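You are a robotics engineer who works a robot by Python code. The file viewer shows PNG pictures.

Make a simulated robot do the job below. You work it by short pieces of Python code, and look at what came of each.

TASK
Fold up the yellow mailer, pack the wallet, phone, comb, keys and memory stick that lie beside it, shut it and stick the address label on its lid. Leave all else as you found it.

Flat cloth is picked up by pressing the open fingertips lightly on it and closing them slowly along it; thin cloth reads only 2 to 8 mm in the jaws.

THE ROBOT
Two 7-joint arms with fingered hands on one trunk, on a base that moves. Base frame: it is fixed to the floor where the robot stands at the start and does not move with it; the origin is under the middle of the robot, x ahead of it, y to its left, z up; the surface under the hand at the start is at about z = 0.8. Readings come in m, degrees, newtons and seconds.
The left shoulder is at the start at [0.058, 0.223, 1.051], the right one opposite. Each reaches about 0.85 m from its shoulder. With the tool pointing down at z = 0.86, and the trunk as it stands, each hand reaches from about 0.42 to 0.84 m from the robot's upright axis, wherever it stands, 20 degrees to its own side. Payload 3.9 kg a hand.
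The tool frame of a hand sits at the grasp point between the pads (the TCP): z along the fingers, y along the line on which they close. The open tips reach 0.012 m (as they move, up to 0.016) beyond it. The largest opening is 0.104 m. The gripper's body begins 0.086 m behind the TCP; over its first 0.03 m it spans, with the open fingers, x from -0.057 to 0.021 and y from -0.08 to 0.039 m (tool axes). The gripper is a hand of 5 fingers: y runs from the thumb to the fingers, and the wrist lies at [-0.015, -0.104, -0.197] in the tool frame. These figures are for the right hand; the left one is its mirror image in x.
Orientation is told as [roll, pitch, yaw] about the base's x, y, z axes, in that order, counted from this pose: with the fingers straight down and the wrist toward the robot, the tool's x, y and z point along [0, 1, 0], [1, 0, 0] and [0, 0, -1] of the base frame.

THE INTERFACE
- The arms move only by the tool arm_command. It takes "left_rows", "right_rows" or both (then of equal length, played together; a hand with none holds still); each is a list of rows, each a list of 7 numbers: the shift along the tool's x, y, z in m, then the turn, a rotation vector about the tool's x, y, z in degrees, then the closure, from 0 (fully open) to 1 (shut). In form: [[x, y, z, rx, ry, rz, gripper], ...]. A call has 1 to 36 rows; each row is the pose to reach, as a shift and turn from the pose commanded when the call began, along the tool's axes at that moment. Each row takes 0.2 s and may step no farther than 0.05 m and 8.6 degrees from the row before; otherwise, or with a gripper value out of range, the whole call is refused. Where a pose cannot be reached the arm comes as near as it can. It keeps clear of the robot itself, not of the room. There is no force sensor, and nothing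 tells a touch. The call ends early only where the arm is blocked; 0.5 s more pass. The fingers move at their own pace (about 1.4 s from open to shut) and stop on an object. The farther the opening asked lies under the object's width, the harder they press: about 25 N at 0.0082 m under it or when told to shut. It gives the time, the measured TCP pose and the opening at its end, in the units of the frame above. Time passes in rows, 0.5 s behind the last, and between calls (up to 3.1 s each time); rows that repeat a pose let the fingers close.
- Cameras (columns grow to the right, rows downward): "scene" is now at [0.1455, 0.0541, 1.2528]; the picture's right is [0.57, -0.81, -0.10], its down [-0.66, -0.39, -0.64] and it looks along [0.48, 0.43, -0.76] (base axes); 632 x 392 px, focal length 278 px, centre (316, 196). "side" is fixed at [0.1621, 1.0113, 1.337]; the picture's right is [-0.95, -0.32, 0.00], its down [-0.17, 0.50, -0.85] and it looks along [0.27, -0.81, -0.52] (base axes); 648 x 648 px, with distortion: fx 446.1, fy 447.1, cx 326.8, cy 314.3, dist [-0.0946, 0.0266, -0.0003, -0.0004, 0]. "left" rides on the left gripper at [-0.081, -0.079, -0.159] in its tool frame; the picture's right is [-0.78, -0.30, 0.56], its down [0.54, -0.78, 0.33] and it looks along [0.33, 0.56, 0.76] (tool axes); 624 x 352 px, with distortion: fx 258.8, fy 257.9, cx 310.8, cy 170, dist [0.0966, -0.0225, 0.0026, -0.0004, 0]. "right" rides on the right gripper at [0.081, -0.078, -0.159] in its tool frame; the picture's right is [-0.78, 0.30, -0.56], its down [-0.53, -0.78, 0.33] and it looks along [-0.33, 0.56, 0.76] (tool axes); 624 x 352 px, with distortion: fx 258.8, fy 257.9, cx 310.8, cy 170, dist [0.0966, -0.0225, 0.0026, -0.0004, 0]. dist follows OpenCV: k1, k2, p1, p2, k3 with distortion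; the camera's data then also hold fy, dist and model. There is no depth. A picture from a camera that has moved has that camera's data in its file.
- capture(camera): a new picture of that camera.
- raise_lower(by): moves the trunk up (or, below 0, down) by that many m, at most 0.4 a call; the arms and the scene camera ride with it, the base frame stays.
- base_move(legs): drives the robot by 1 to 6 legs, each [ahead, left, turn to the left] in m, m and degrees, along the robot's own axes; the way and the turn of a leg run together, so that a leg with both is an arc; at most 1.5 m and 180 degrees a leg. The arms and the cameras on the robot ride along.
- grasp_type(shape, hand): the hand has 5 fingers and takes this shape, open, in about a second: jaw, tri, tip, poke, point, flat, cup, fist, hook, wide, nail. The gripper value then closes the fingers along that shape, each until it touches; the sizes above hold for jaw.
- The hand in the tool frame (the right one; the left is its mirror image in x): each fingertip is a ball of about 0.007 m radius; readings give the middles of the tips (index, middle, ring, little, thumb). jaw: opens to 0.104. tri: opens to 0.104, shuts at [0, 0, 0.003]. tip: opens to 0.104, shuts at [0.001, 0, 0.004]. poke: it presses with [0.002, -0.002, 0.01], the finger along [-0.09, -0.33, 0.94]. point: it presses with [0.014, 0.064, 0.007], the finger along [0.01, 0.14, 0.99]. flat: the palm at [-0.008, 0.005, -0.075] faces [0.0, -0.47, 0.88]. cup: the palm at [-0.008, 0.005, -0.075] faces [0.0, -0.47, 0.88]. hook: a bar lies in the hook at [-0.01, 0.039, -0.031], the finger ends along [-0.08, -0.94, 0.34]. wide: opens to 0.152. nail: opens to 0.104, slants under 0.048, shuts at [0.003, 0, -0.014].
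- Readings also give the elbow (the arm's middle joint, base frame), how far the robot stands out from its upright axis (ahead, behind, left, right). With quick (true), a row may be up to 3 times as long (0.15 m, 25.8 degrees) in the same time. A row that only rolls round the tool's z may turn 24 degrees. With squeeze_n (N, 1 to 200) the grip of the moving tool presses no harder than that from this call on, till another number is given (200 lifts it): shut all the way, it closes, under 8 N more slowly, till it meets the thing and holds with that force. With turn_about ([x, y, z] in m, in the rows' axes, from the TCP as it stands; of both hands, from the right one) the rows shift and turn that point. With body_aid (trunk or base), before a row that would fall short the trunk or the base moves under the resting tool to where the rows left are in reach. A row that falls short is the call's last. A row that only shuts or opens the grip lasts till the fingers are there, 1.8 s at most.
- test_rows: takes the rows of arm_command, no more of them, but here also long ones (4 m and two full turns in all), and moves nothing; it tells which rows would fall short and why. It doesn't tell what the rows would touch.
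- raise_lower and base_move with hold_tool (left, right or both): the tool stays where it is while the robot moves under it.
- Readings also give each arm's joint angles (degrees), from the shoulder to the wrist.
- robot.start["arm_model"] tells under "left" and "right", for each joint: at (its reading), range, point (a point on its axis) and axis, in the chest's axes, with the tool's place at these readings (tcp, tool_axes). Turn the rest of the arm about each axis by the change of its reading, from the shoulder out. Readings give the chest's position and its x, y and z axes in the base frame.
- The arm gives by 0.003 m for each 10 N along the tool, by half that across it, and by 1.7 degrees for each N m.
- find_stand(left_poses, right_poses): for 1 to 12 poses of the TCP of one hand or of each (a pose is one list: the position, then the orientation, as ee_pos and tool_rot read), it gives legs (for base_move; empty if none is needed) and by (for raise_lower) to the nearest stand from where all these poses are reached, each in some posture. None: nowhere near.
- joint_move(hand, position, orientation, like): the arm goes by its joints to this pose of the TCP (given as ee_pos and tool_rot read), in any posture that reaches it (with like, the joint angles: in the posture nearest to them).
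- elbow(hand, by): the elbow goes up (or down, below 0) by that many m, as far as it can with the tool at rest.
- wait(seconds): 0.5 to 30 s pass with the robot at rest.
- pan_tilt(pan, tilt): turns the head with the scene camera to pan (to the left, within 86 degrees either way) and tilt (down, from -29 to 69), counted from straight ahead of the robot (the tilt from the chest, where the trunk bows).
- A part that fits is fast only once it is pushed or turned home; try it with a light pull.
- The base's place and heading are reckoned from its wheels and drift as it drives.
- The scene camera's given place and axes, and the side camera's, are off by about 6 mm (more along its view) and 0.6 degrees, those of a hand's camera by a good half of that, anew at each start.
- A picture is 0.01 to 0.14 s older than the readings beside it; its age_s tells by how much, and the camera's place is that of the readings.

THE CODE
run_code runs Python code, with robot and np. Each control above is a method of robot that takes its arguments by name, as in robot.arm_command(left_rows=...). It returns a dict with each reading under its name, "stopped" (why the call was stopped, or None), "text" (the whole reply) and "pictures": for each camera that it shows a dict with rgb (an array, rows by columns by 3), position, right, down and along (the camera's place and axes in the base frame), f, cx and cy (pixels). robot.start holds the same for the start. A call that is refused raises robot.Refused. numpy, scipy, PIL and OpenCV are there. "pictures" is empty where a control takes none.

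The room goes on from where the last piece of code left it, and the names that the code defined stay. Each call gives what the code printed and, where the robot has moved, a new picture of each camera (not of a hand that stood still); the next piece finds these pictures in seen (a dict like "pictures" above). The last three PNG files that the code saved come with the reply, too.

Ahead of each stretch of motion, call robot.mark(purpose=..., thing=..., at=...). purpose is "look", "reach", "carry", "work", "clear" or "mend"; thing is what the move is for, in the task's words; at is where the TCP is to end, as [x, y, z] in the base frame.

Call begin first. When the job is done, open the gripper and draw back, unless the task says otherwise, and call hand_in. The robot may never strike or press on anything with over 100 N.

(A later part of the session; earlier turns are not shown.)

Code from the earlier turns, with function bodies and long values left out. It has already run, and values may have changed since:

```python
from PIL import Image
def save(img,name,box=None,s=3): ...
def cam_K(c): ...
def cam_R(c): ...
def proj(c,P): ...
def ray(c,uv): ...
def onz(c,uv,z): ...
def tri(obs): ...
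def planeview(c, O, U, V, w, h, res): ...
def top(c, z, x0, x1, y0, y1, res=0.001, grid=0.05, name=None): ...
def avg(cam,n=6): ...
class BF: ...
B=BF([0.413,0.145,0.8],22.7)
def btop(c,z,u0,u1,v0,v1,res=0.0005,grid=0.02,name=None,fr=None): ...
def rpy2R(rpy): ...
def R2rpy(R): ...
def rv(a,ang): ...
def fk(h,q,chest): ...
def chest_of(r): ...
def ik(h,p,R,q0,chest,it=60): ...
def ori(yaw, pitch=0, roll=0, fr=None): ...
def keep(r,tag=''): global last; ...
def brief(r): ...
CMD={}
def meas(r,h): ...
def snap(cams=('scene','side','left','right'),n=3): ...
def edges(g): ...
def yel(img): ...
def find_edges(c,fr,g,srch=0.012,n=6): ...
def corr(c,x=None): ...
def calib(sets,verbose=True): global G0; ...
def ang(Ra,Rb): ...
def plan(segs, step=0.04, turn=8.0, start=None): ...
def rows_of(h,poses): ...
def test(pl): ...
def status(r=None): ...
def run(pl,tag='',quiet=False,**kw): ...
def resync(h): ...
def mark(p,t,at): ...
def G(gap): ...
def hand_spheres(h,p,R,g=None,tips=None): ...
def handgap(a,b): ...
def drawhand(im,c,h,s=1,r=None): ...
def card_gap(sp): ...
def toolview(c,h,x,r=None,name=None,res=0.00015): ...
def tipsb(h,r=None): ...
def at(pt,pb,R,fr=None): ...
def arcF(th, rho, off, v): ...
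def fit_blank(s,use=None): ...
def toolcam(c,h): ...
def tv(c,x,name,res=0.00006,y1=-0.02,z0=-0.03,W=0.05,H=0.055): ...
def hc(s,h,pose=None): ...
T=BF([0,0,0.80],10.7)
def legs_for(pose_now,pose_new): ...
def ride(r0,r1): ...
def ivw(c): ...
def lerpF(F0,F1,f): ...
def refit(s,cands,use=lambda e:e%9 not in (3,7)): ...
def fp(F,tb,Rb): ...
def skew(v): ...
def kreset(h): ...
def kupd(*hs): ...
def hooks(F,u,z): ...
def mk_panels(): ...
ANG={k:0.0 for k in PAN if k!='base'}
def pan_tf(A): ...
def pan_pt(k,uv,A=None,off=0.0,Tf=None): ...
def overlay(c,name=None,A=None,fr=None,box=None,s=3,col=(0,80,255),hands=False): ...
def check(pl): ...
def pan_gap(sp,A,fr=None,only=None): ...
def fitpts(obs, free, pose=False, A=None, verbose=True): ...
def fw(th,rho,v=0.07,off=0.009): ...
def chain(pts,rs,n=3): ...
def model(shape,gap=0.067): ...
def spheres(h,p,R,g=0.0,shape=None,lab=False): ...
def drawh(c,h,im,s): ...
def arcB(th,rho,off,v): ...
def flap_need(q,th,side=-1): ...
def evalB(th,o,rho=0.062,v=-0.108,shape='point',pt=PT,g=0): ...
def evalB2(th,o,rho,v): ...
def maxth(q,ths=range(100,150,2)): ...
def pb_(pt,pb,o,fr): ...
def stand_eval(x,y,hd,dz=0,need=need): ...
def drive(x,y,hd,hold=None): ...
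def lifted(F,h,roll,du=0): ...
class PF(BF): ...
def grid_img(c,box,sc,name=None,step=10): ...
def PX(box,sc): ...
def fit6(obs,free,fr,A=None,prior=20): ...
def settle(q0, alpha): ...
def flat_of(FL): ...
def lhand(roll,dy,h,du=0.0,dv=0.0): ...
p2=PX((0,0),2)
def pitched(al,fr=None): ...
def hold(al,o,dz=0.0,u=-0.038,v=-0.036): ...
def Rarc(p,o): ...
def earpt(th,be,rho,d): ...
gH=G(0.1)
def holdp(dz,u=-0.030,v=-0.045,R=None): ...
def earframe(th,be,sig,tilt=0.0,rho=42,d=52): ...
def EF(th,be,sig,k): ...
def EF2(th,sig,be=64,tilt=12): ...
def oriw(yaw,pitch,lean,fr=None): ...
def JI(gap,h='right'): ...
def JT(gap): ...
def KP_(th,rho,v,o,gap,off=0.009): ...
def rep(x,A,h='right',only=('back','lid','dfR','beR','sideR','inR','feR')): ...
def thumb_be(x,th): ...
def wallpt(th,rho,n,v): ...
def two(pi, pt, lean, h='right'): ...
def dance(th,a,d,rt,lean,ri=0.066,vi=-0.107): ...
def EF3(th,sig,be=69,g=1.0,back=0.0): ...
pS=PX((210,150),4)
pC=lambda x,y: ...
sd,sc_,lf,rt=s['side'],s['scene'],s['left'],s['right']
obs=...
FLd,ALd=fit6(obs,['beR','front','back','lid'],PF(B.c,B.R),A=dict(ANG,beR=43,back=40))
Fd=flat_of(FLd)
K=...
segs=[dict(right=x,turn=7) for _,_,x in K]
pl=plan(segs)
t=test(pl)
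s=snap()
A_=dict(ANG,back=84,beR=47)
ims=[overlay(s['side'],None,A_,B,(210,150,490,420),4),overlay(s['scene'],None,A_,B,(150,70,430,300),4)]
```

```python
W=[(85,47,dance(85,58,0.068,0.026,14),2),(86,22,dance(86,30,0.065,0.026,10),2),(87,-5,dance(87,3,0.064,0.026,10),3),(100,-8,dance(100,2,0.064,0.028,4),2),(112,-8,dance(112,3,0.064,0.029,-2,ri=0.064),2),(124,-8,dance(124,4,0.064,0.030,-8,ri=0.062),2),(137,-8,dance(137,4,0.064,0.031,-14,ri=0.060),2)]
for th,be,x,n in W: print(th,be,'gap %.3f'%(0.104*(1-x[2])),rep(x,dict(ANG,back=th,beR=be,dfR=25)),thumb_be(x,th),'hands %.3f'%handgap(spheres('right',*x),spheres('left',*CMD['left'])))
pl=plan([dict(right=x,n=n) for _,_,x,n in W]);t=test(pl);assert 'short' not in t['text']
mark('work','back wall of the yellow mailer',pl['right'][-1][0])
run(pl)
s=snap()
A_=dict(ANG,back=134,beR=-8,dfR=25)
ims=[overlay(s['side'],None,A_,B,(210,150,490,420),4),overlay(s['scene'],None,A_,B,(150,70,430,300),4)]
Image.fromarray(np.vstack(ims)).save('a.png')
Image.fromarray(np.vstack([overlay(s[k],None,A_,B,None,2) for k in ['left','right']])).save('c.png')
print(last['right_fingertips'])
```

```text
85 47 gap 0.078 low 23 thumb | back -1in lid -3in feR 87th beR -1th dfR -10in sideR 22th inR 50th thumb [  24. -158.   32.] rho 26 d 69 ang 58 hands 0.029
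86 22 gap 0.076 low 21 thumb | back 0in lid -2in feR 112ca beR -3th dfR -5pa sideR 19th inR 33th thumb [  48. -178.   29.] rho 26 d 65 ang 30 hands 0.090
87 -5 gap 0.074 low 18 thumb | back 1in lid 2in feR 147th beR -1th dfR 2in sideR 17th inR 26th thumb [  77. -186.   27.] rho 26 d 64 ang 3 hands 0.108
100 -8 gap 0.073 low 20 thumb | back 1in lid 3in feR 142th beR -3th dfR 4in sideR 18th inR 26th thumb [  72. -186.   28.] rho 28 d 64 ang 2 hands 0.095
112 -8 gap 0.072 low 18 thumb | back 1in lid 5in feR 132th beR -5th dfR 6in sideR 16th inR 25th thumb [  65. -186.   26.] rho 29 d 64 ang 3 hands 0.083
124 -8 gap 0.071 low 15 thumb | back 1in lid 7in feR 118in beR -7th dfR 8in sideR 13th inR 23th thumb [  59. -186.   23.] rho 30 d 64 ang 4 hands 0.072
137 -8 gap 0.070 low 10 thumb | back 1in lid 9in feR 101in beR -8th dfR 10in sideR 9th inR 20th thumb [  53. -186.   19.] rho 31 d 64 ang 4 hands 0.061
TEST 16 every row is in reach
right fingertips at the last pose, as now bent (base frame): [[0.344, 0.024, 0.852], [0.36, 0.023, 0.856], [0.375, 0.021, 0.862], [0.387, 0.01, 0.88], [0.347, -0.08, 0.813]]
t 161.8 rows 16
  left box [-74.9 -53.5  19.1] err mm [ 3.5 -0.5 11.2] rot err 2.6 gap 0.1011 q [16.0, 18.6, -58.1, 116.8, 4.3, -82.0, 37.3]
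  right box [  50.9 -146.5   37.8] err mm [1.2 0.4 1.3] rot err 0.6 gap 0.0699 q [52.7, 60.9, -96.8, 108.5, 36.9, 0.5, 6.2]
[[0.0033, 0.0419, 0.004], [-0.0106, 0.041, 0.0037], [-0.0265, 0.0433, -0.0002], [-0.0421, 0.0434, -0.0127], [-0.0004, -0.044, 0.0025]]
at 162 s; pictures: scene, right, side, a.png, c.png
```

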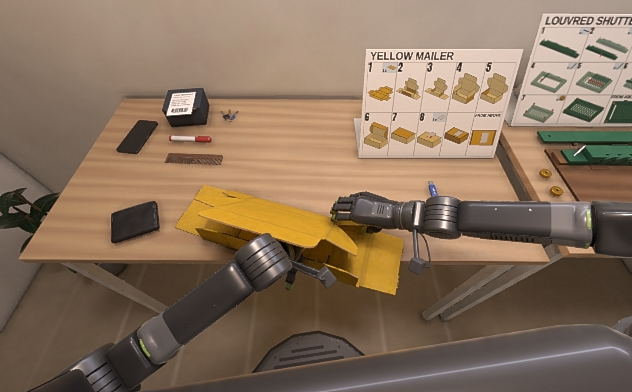

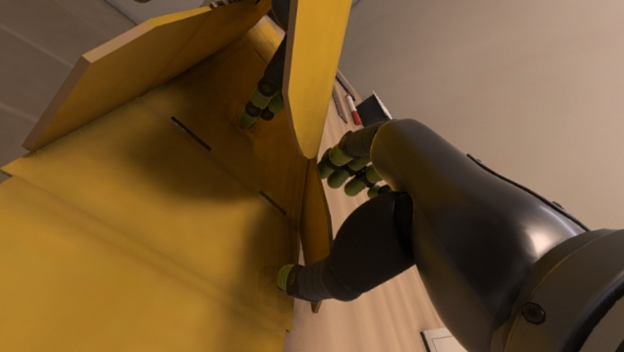

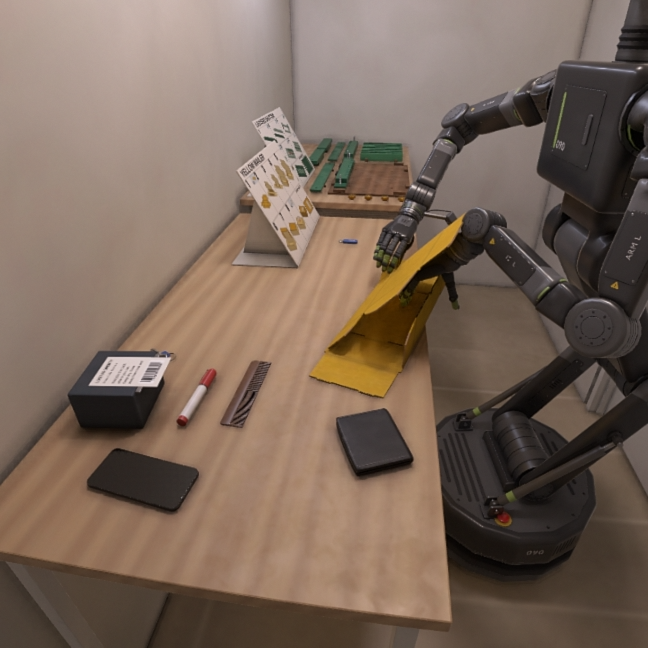

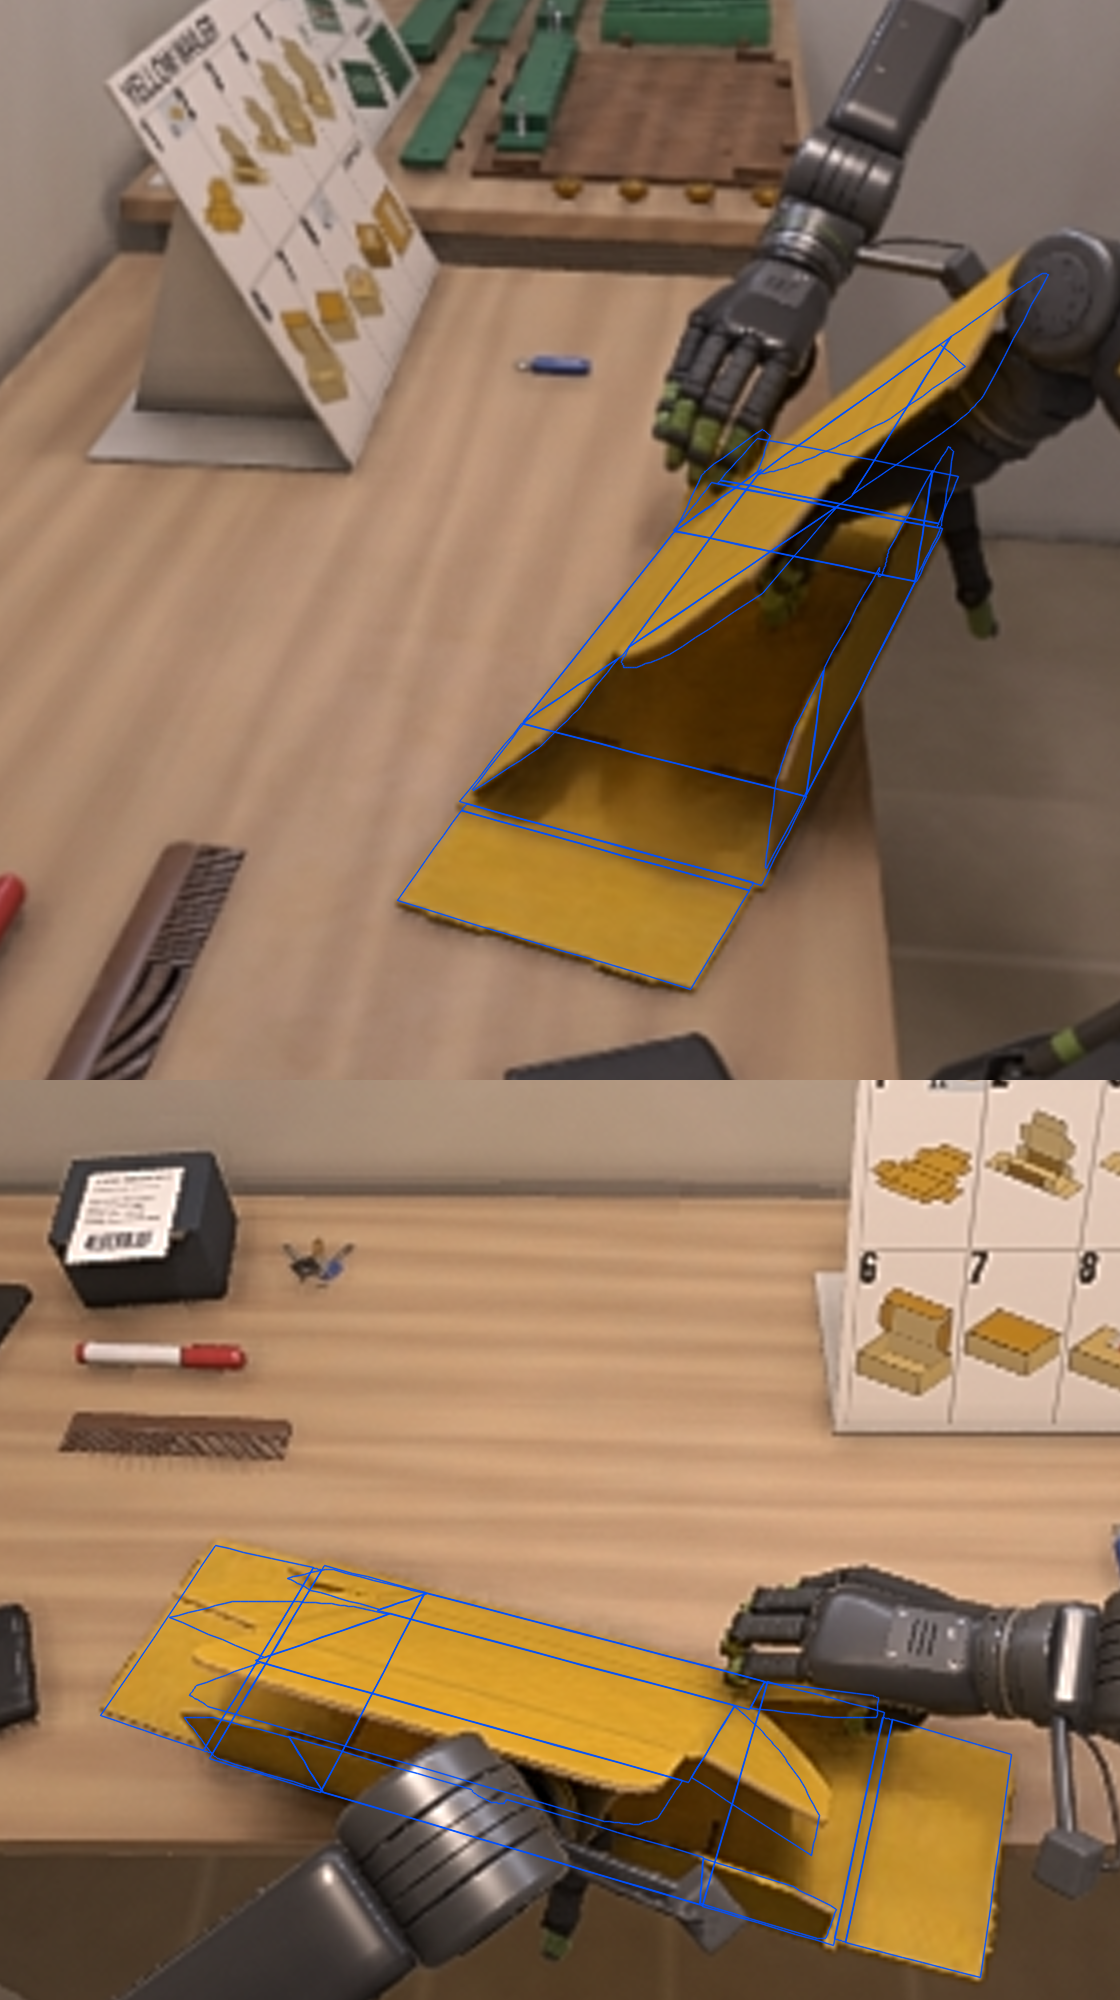

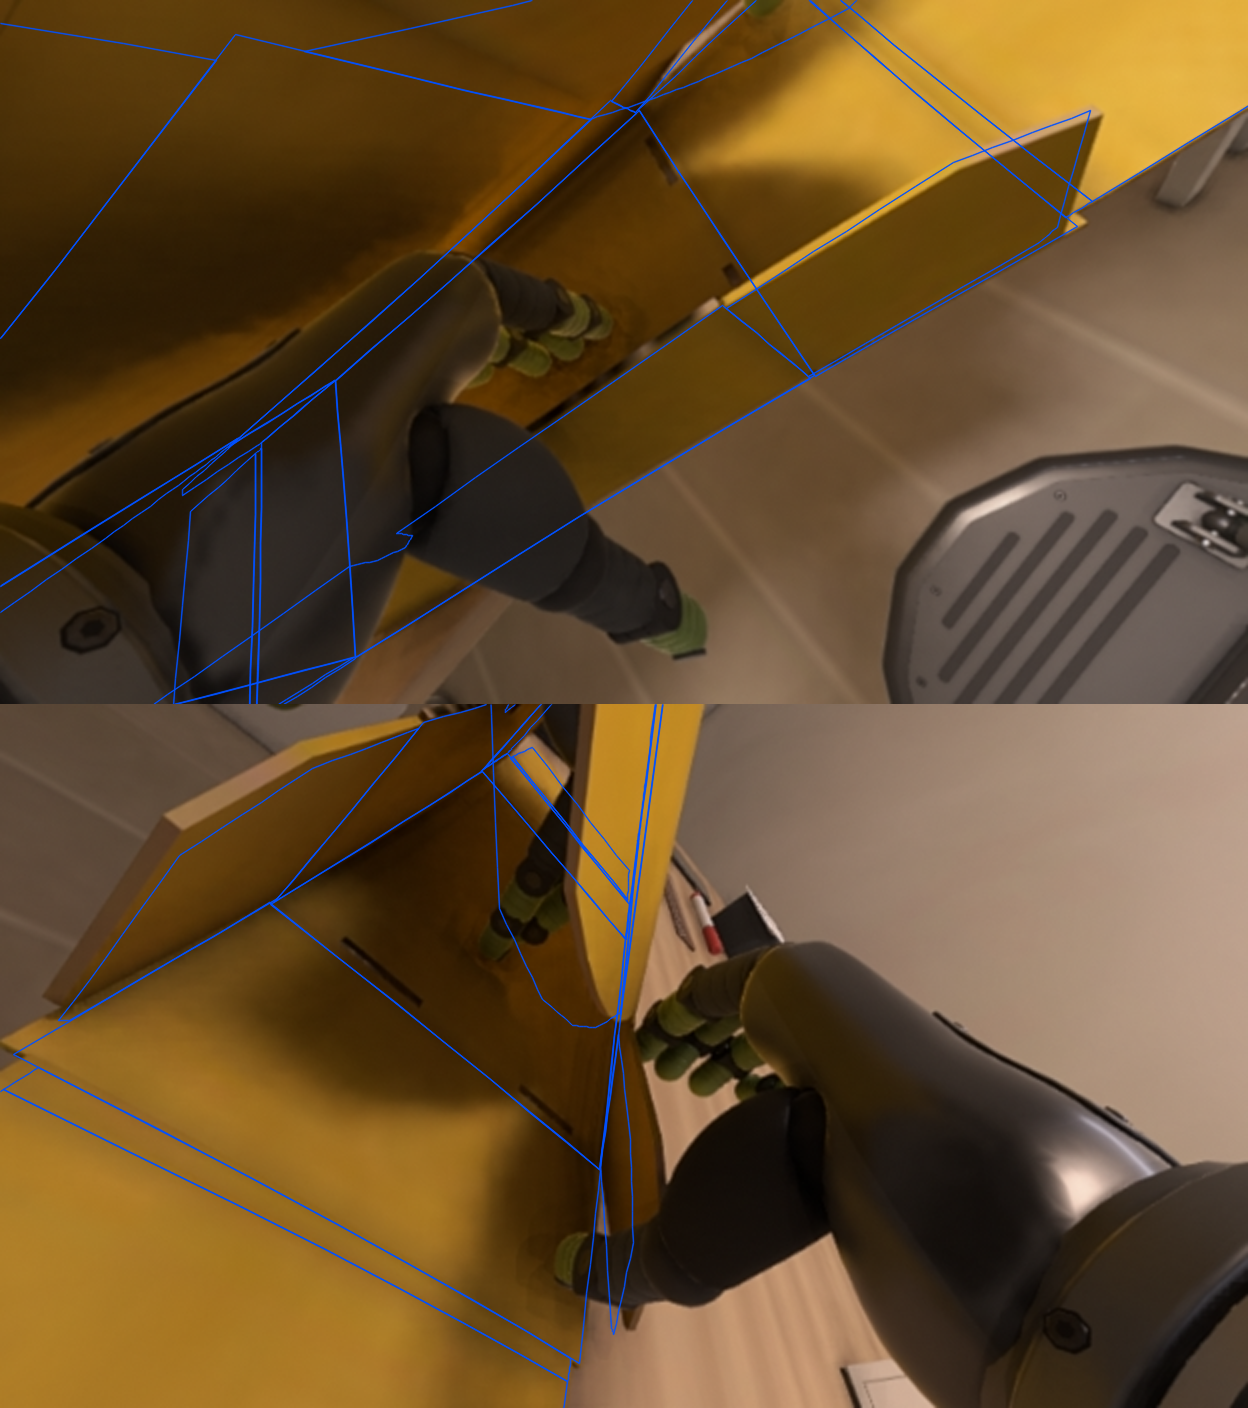

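```python
pL,RL,_=CMD['left']
RH=ori(-4,-7,0)
Rs=ori(118,28,0);st=(B.w([0.112,-0.205,0.052]),Rs,1.0)
segs=[dict(right=dance(141,5,0.064,0.033,-14,ri=0.060),n=1),dict(right=dance(120,4,0.064,0.030,-6,ri=0.062),n=2),dict(right=dance(98,2,0.066,0.028,4),n=2),dict(right=dance(80,-2,0.095,0.026,10),n=3),
      dict(right=(B.w([0.108,-0.20,0.052]),ori(104,24,4),G(0.06)),left=(pL+[0,0,0.022],RL,gH),n=3),dict(right=st,left=holdp(0.011,-0.028,0.045),n=4),dict(left=holdp(-0.010,-0.028,0.045),n=3)]
pl=plan(segs);t=test(pl);check(pl)
for x in pl['right'][5:15]: print(rep(x,dict(ANG,back=85,beR=10,dfR=15)))
print([pan_gap(spheres('left',*x),dict(ANG,front=88),only=['front'])['front'][0] for x in pl['left'][7:]])
assert 'short' not in t['text']
mark('clear','back wall of the yellow mailer',st[0])
run(pl)
s=snap()
A_=dict(ANG,back=85,beR=15,dfR=18)
ims=[overlay(s['side'],None,A_,B,(210,150,490,420),4),overlay(s['scene'],None,A_,B,(150,70,430,300),4)]
Image.fromarray(np.vstack(ims)).save('a.png')
Image.fromarray(np.vstack([overlay(s[k],None,A_,B,None,2) for k in ['left','right']])).save('c.png')
```

```text
TEST 18 every row is in reach
left fingertips at the last pose, as now bent (base frame): [[0.288, 0.153, 0.802], [0.291, 0.17, 0.801], [0.294, 0.186, 0.804], [0.298, 0.201, 0.823], [0.176, 0.179, 0.817]]
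right fingertips at the last pose, as now bent (base frame): [[0.385, -0.058, 0.868], [0.399, -0.053, 0.868], [0.414, -0.048, 0.872], [0.43, -0.048, 0.883], [0.417, -0.128, 0.829]]
min hand gap 0.059 at row 0
low 19 thumb | back -8in lid -8in feR 148th beR 0th dfR -8in sideR 17th inR 19th
low 18 thumb | back -1in lid -1in feR 152th beR 6in dfR -1in sideR 17th inR 17th
low 17 thumb | back 6in lid 7in feR 158th beR 11in dfR 7in sideR 21th inR 18th
low 20 thumb | back 4in lid 12in feR 167in beR 3in dfR 8in sideR 30th inR 27th
low 23 thumb | back 18in lid 29in feR 165in beR 5in dfR 11in sideR 40th inR 36th
low 26 thumb | back 38in lid 48in feR 165in beR 8in dfR 17in sideR 49th inR 44th
low 29 thumb | back 47fi lid 56fi feR 166in beR 11in dfR 20in sideR 48th inR 46th
low 32 thumb | back 54fi lid 62fi feR 168in beR 15in dfR 24in sideR 48th inR 48th
low 35 thumb | back 60fi lid 66fi feR 171in beR 19in dfR 29in sideR 48th inR 50th
low 38 thumb | back 64fi lid 70fi feR 172in beR 23in dfR 34in sideR 49in inR 51in
[2, 8, 13, 19, 20, 22, 23, 25, 19, 14, 9]
t 165.9 rows 18
  left box [-82.7  38.5  18.1] err mm [1.6 0.6 6.7] rot err 1.7 gap 0.0990 q [16.8, 31.8, -50.2, 118.6, 18.2, -74.5, 29.4]
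  right box [ 109.5 -204.5   51.5] err mm [-2.5  0.5 -0.5] rot err 0.2 gap 0.0116 q [79.4, 47.7, -128.9, 69.5, 4.2, 61.1, 49.4]
at 166 s; pictures: scene, right, left, side, a.png, c.png
```

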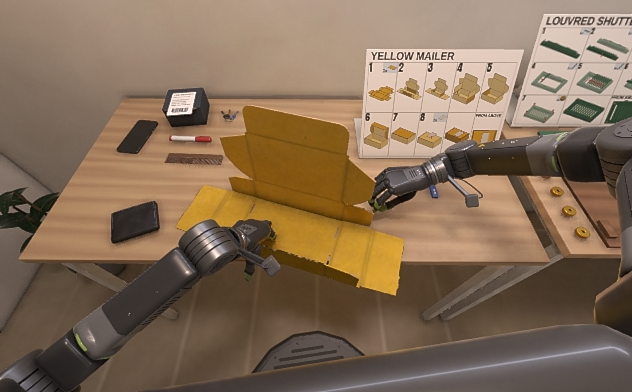

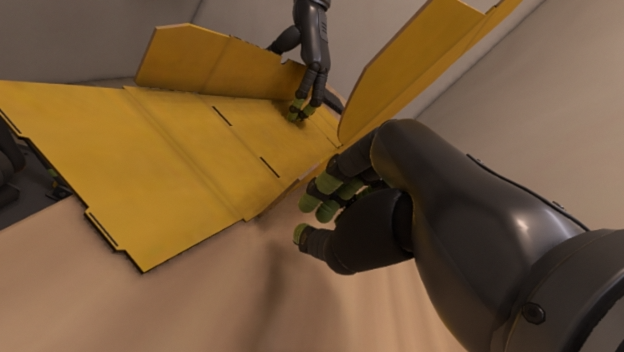

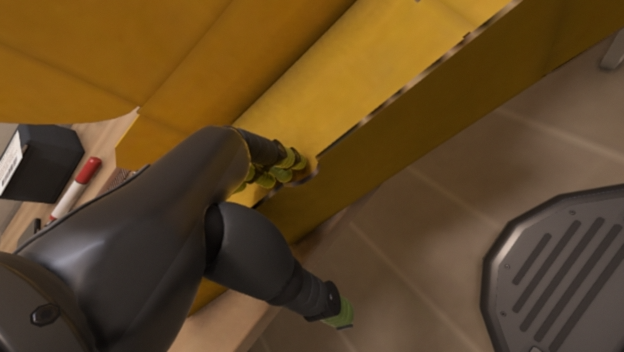

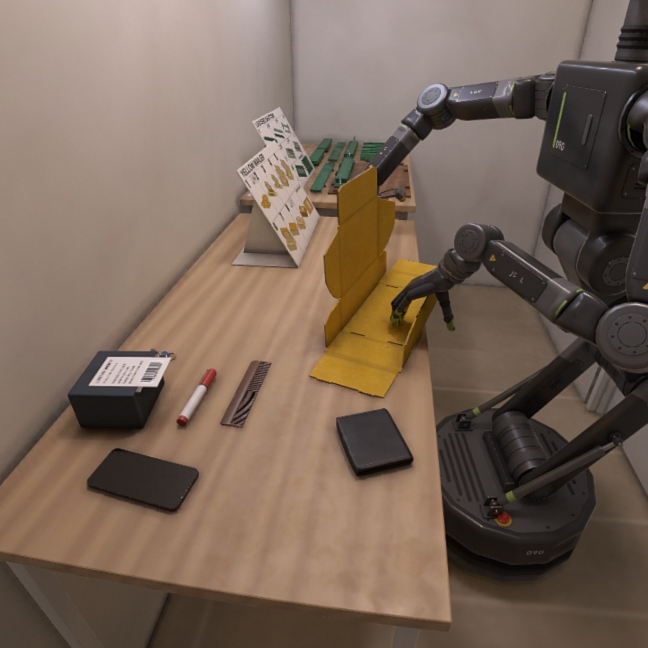

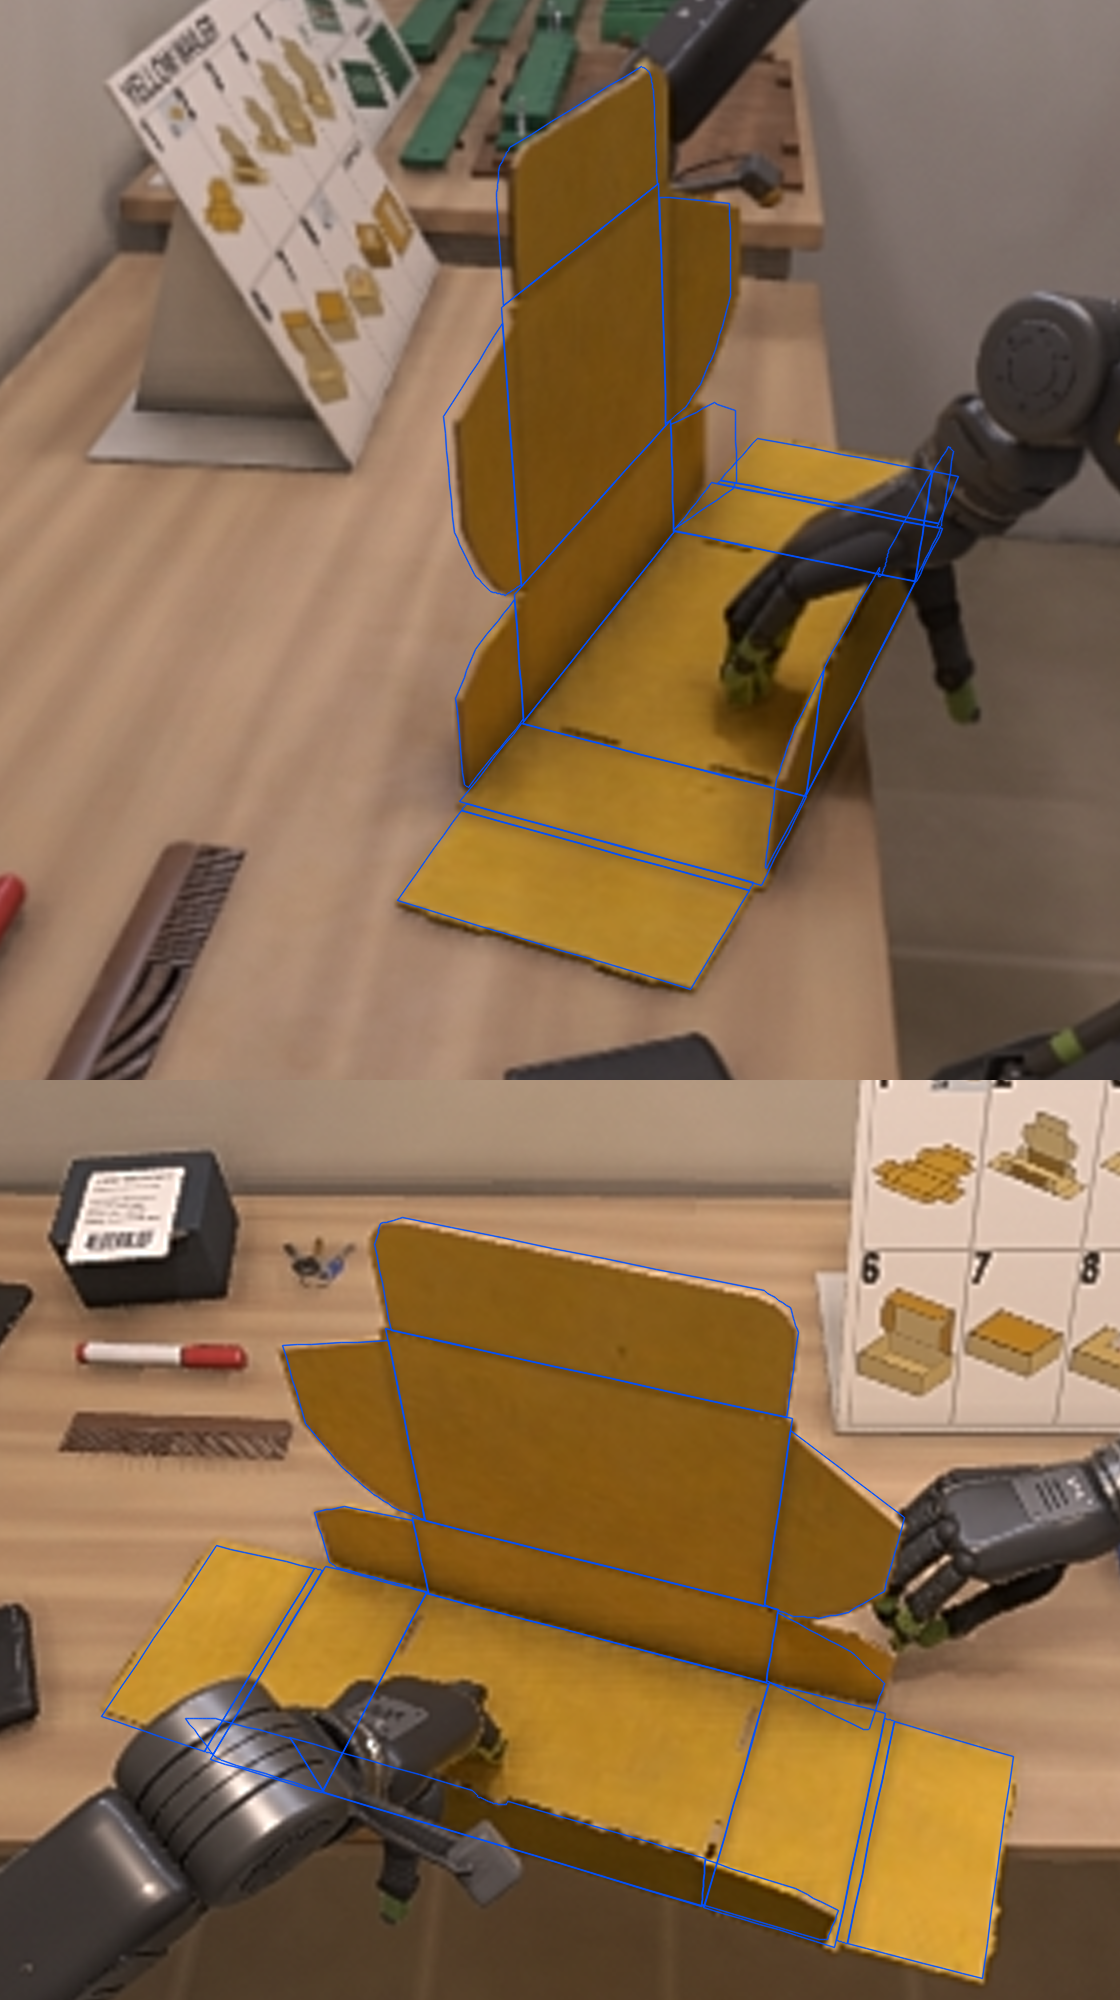

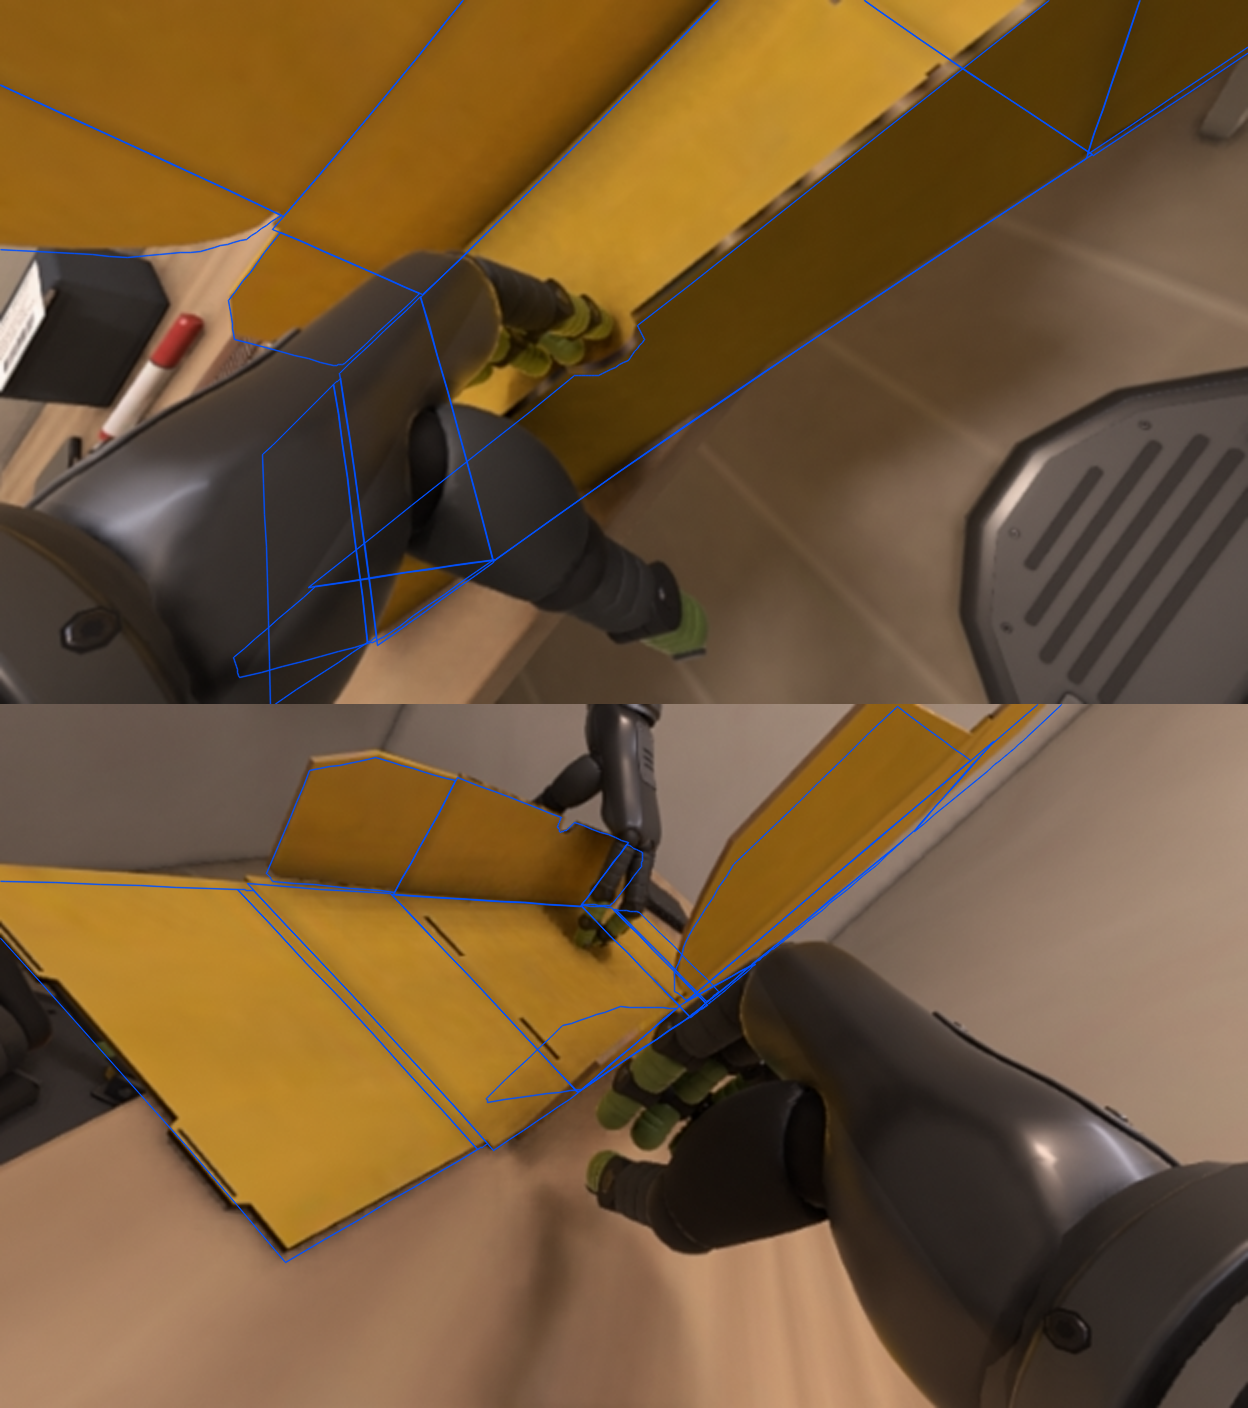

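```python
pS=PX((210,150),4);pC=lambda x,y:PX((150,70),4)(x,y-1080)
sd,sc_,lf,rt=s['side'],s['scene'],s['left'],s['right']
obs=[(sd,'inL',(72.7,286),pS(398,902)),(sd,'inL',(-72.7,286),pS(695,990)),(sd,'dfL',(280,183),pS(455,422)),(sd,'beL',(137,197),pS(459,700)),(sd,'dfR',(280,-183),pS(739,209)),(sd,'inR',(72.7,-286),pS(758,439)),
(sc_,'inL',(72.7,286),pC(218,1543)),(sc_,'inL',(-72.7,286),pC(101,1712)),(sc_,'dfL',(280,183),pC(281,1346)),(sc_,'dfR',(280,-183),pC(905,1520)),(sc_,'inR',(72.7,-286),pC(1012,1757)),(sc_,'inR',(-72.7,-286),pC(983,1980)),(sc_,'beR',(137,-197),pC(895,1660)),(rt,'inR',(72.7,-286),p2(286,1250-704)),(rt,'feR',(-137,-197),p2(310,760-704)),(lf,'beL',(137,197),p2(229,300))]
FLe,ALe=fit6(obs,['beR','front','back','lid','dfR'],PF(B.c,B.R),A=dict(ANG,beR=0,back=86,dfR=18))
Fe=flat_of(FLe);print(T.b(Fe.c),Fe.yaw);B.set(Fe.c,Fe.yaw)
ANG.update(back=85.5,beR=-3,dfR=19,lid=1,front=89)
def earpush(k,be,d,z,o,h,wall=0.0,off=0.009,pt=None):
    A=dict(ANG);A[k]=be;par='back' if k[0]=='b' else 'front';A[par]+=wall;sg=1 if k[-1]=='L' else -1;su=1 if k[0]=='b' else -1
    p=pan_pt(k,(su*(79+z*1000),sg*(122+d*1000)),A,off=-off*1000);R=ori(*o)
    return (at(JI(0,h) if pt is None else pt,p,R),R,1.0),A
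kupd('right')
EB=[(0,0.064,0.050,(122,28,0),0),(30,0.064,0.050,(112,30,0),2),(60,0.063,0.048,(94,30,0),2),(90,0.062,0.046,(72,30,0),0),(120,0.062,0.044,(48,30,0),-4),(150,0.062,0.042,(26,30,0),-8)]
segs=[]
for be,d,z,o,w in EB:
    x,A=earpush('beR',be,d,z,o,'right',w);segs.append(dict(right=x))
    print(be,np.round(B.b(x[0])*1000),rep(x,A,only=('back','lid','dfR','beR','front','feR')),'hands %.3f'%handgap(spheres('right',*x),spheres('left',*CMD['left'])))
pl=plan(segs);t=test(pl)
```

```text
T [329.7618  61.9092   2.5589] rpy [-0.1 -0.1 -6.1] {'beR': 7.0, 'front': 89.0, 'back': 76.8, 'lid': 15.2, 'dfR': 15.9} res 13.9 2.51
[0.3298 0.0619 0.    ] -6.115925311488318
0 [ 101. -189.   49.] low 35 thumb | front 169in back 45fi lid 50fi feR 160in beR -2in dfR 21in hands 0.224
30 [  65. -187.   51.] low 37 thumb | front 137in back 37fi lid 43fi feR 127in beR -1in dfR 7fi hands 0.207
60 [  38. -168.   50.] low 36 thumb | front 107in back 30fi lid 36fi feR 102in beR -2in dfR -8fi hands 0.178
90 [  24. -140.   51.] low 36 thumb | front 93in back 27fi lid 31fi feR 77th beR -1in dfR -5fi hands 0.147
120 [  27. -108.   52.] low 38 thumb | front 62th back 26fi lid 28fi feR 54pa beR 0in dfR 12fi hands 0.086
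150 [ 46. -82.  49.] low 35 thumb | front 38fl back 18fi lid 21fi feR 36fl beR 1in dfR 17fi hands 0.006
TEST 15 every row is in reach
right fingertips at the last pose, as now bent (base frame): [[0.357, 0.045, 0.849], [0.362, 0.029, 0.85], [0.368, 0.013, 0.853], [0.364, -0.004, 0.862], [0.341, 0.033, 0.84]]
at 166 s; pictures: scene, side
```

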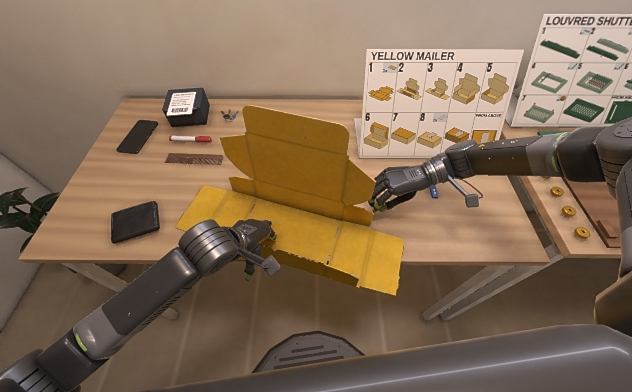

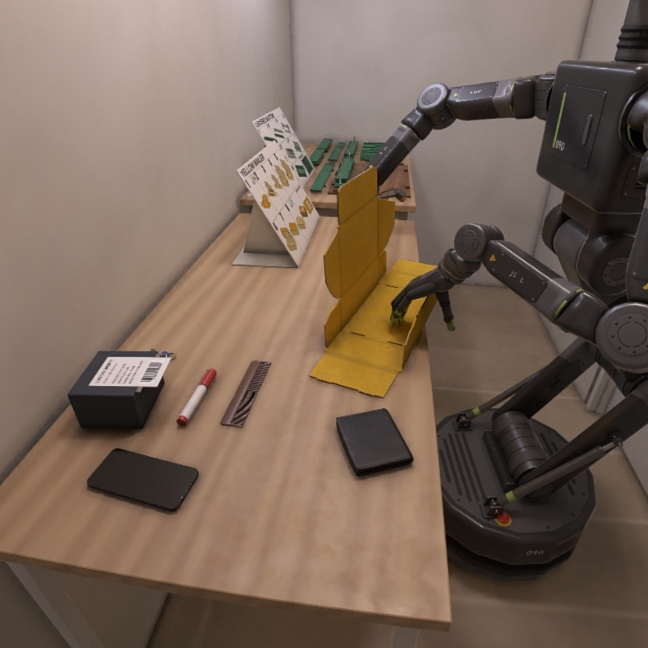

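```python
EB=[(-6,0.064,0.050,(120,30,0),0),(30,0.064,0.048,(110,36,-4),2),(60,0.063,0.046,(92,38,-8),2),(90,0.062,0.044,(70,36,-6),0),(120,0.062,0.043,(48,32,4),-4),(151,0.062,0.042,(30,30,13),-8)]
segs=[]
for be,d,z,o,w in EB:
    x,A=earpush('beR',be,d,z,o,'right',w);segs.append(dict(right=x))
    print(be,np.round(B.b(x[0])*1000),rep(x,A,only=('back','lid','dfR','beR','front','feR')),'hands %.3f'%handgap(spheres('right',*x),spheres('left',*CMD['left'])))
pL,RL,_=CMD['left'];segs[0]['left']=(pL+[0,0,-0.003],RL,gH)
pl=plan(segs);t=test(pl);assert 'short' not in t['text']
mark('work','right back corner ear of the yellow mailer',pl['right'][-1][0])
run(pl)
s=snap()
A_=dict(ANG,back=78,beR=148)
ims=[overlay(s['side'],None,A_,B,(270,190,490,400),5),overlay(s['scene'],None,A_,B,(200,130,420,300),5)]
Image.fromarray(np.vstack(ims)).save('a.png')
Image.fromarray(np.vstack([overlay(s[k],None,A_,B,None,2) for k in ['left','right']])).save('c.png')
```

```text
-6 [ 107. -188.   48.] low 34 thumb | front 176in back 48fi lid 55fi feR 168in beR -2in dfR 26in hands 0.228
30 [  65. -187.   48.] low 34 thumb | front 138in back 43fi lid 51fi feR 126in beR -1in dfR 13fi hands 0.208
60 [  37. -169.   48.] low 33 thumb | front 104in back 38fi lid 48fi feR 97in beR 0in dfR 4fi hands 0.180
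90 [  23. -140.   48.] low 33 thumb | front 87in back 32fi lid 40fi feR 63th beR 0in dfR 3fi hands 0.148
120 [  28. -108.   50.] low 36 thumb | front 65th back 24fi lid 27fi feR 54pa beR 1in dfR 9fi hands 0.100
151 [ 48. -81.  48.] low 34 thumb | front 60fl back 7fi lid 8fi feR 43fl beR -3fi dfR 2fi hands 0.047
TEST 14 every row is in reach
left fingertips at the last pose, as now bent (base frame): [[0.288, 0.153, 0.799], [0.288, 0.171, 0.799], [0.294, 0.186, 0.801], [0.298, 0.201, 0.82], [0.176, 0.179, 0.814]]
right fingertips at the last pose, as now bent (base frame): [[0.357, 0.046, 0.849], [0.366, 0.032, 0.846], [0.374, 0.017, 0.846], [0.374, -0.002, 0.852], [0.343, 0.033, 0.839]]
t 169.7 rows 14
  left box [-80.5  38.9  18.3] err mm [2.6 1.4 9.9] rot err 2.6 gap 0.1014 q [16.3, 31.9, -50.2, 118.6, 17.4, -73.3, 29.5]
  right box [ 45.4 -81.5  48.4] err mm [-3.  -0.3  0.6] rot err 0.2 gap 0.0002 q [26.5, 42.9, -76.6, 115.7, 146.2, 54.8, -82.7]
at 170 s; pictures: scene, right, left, side, a.png, c.png
```

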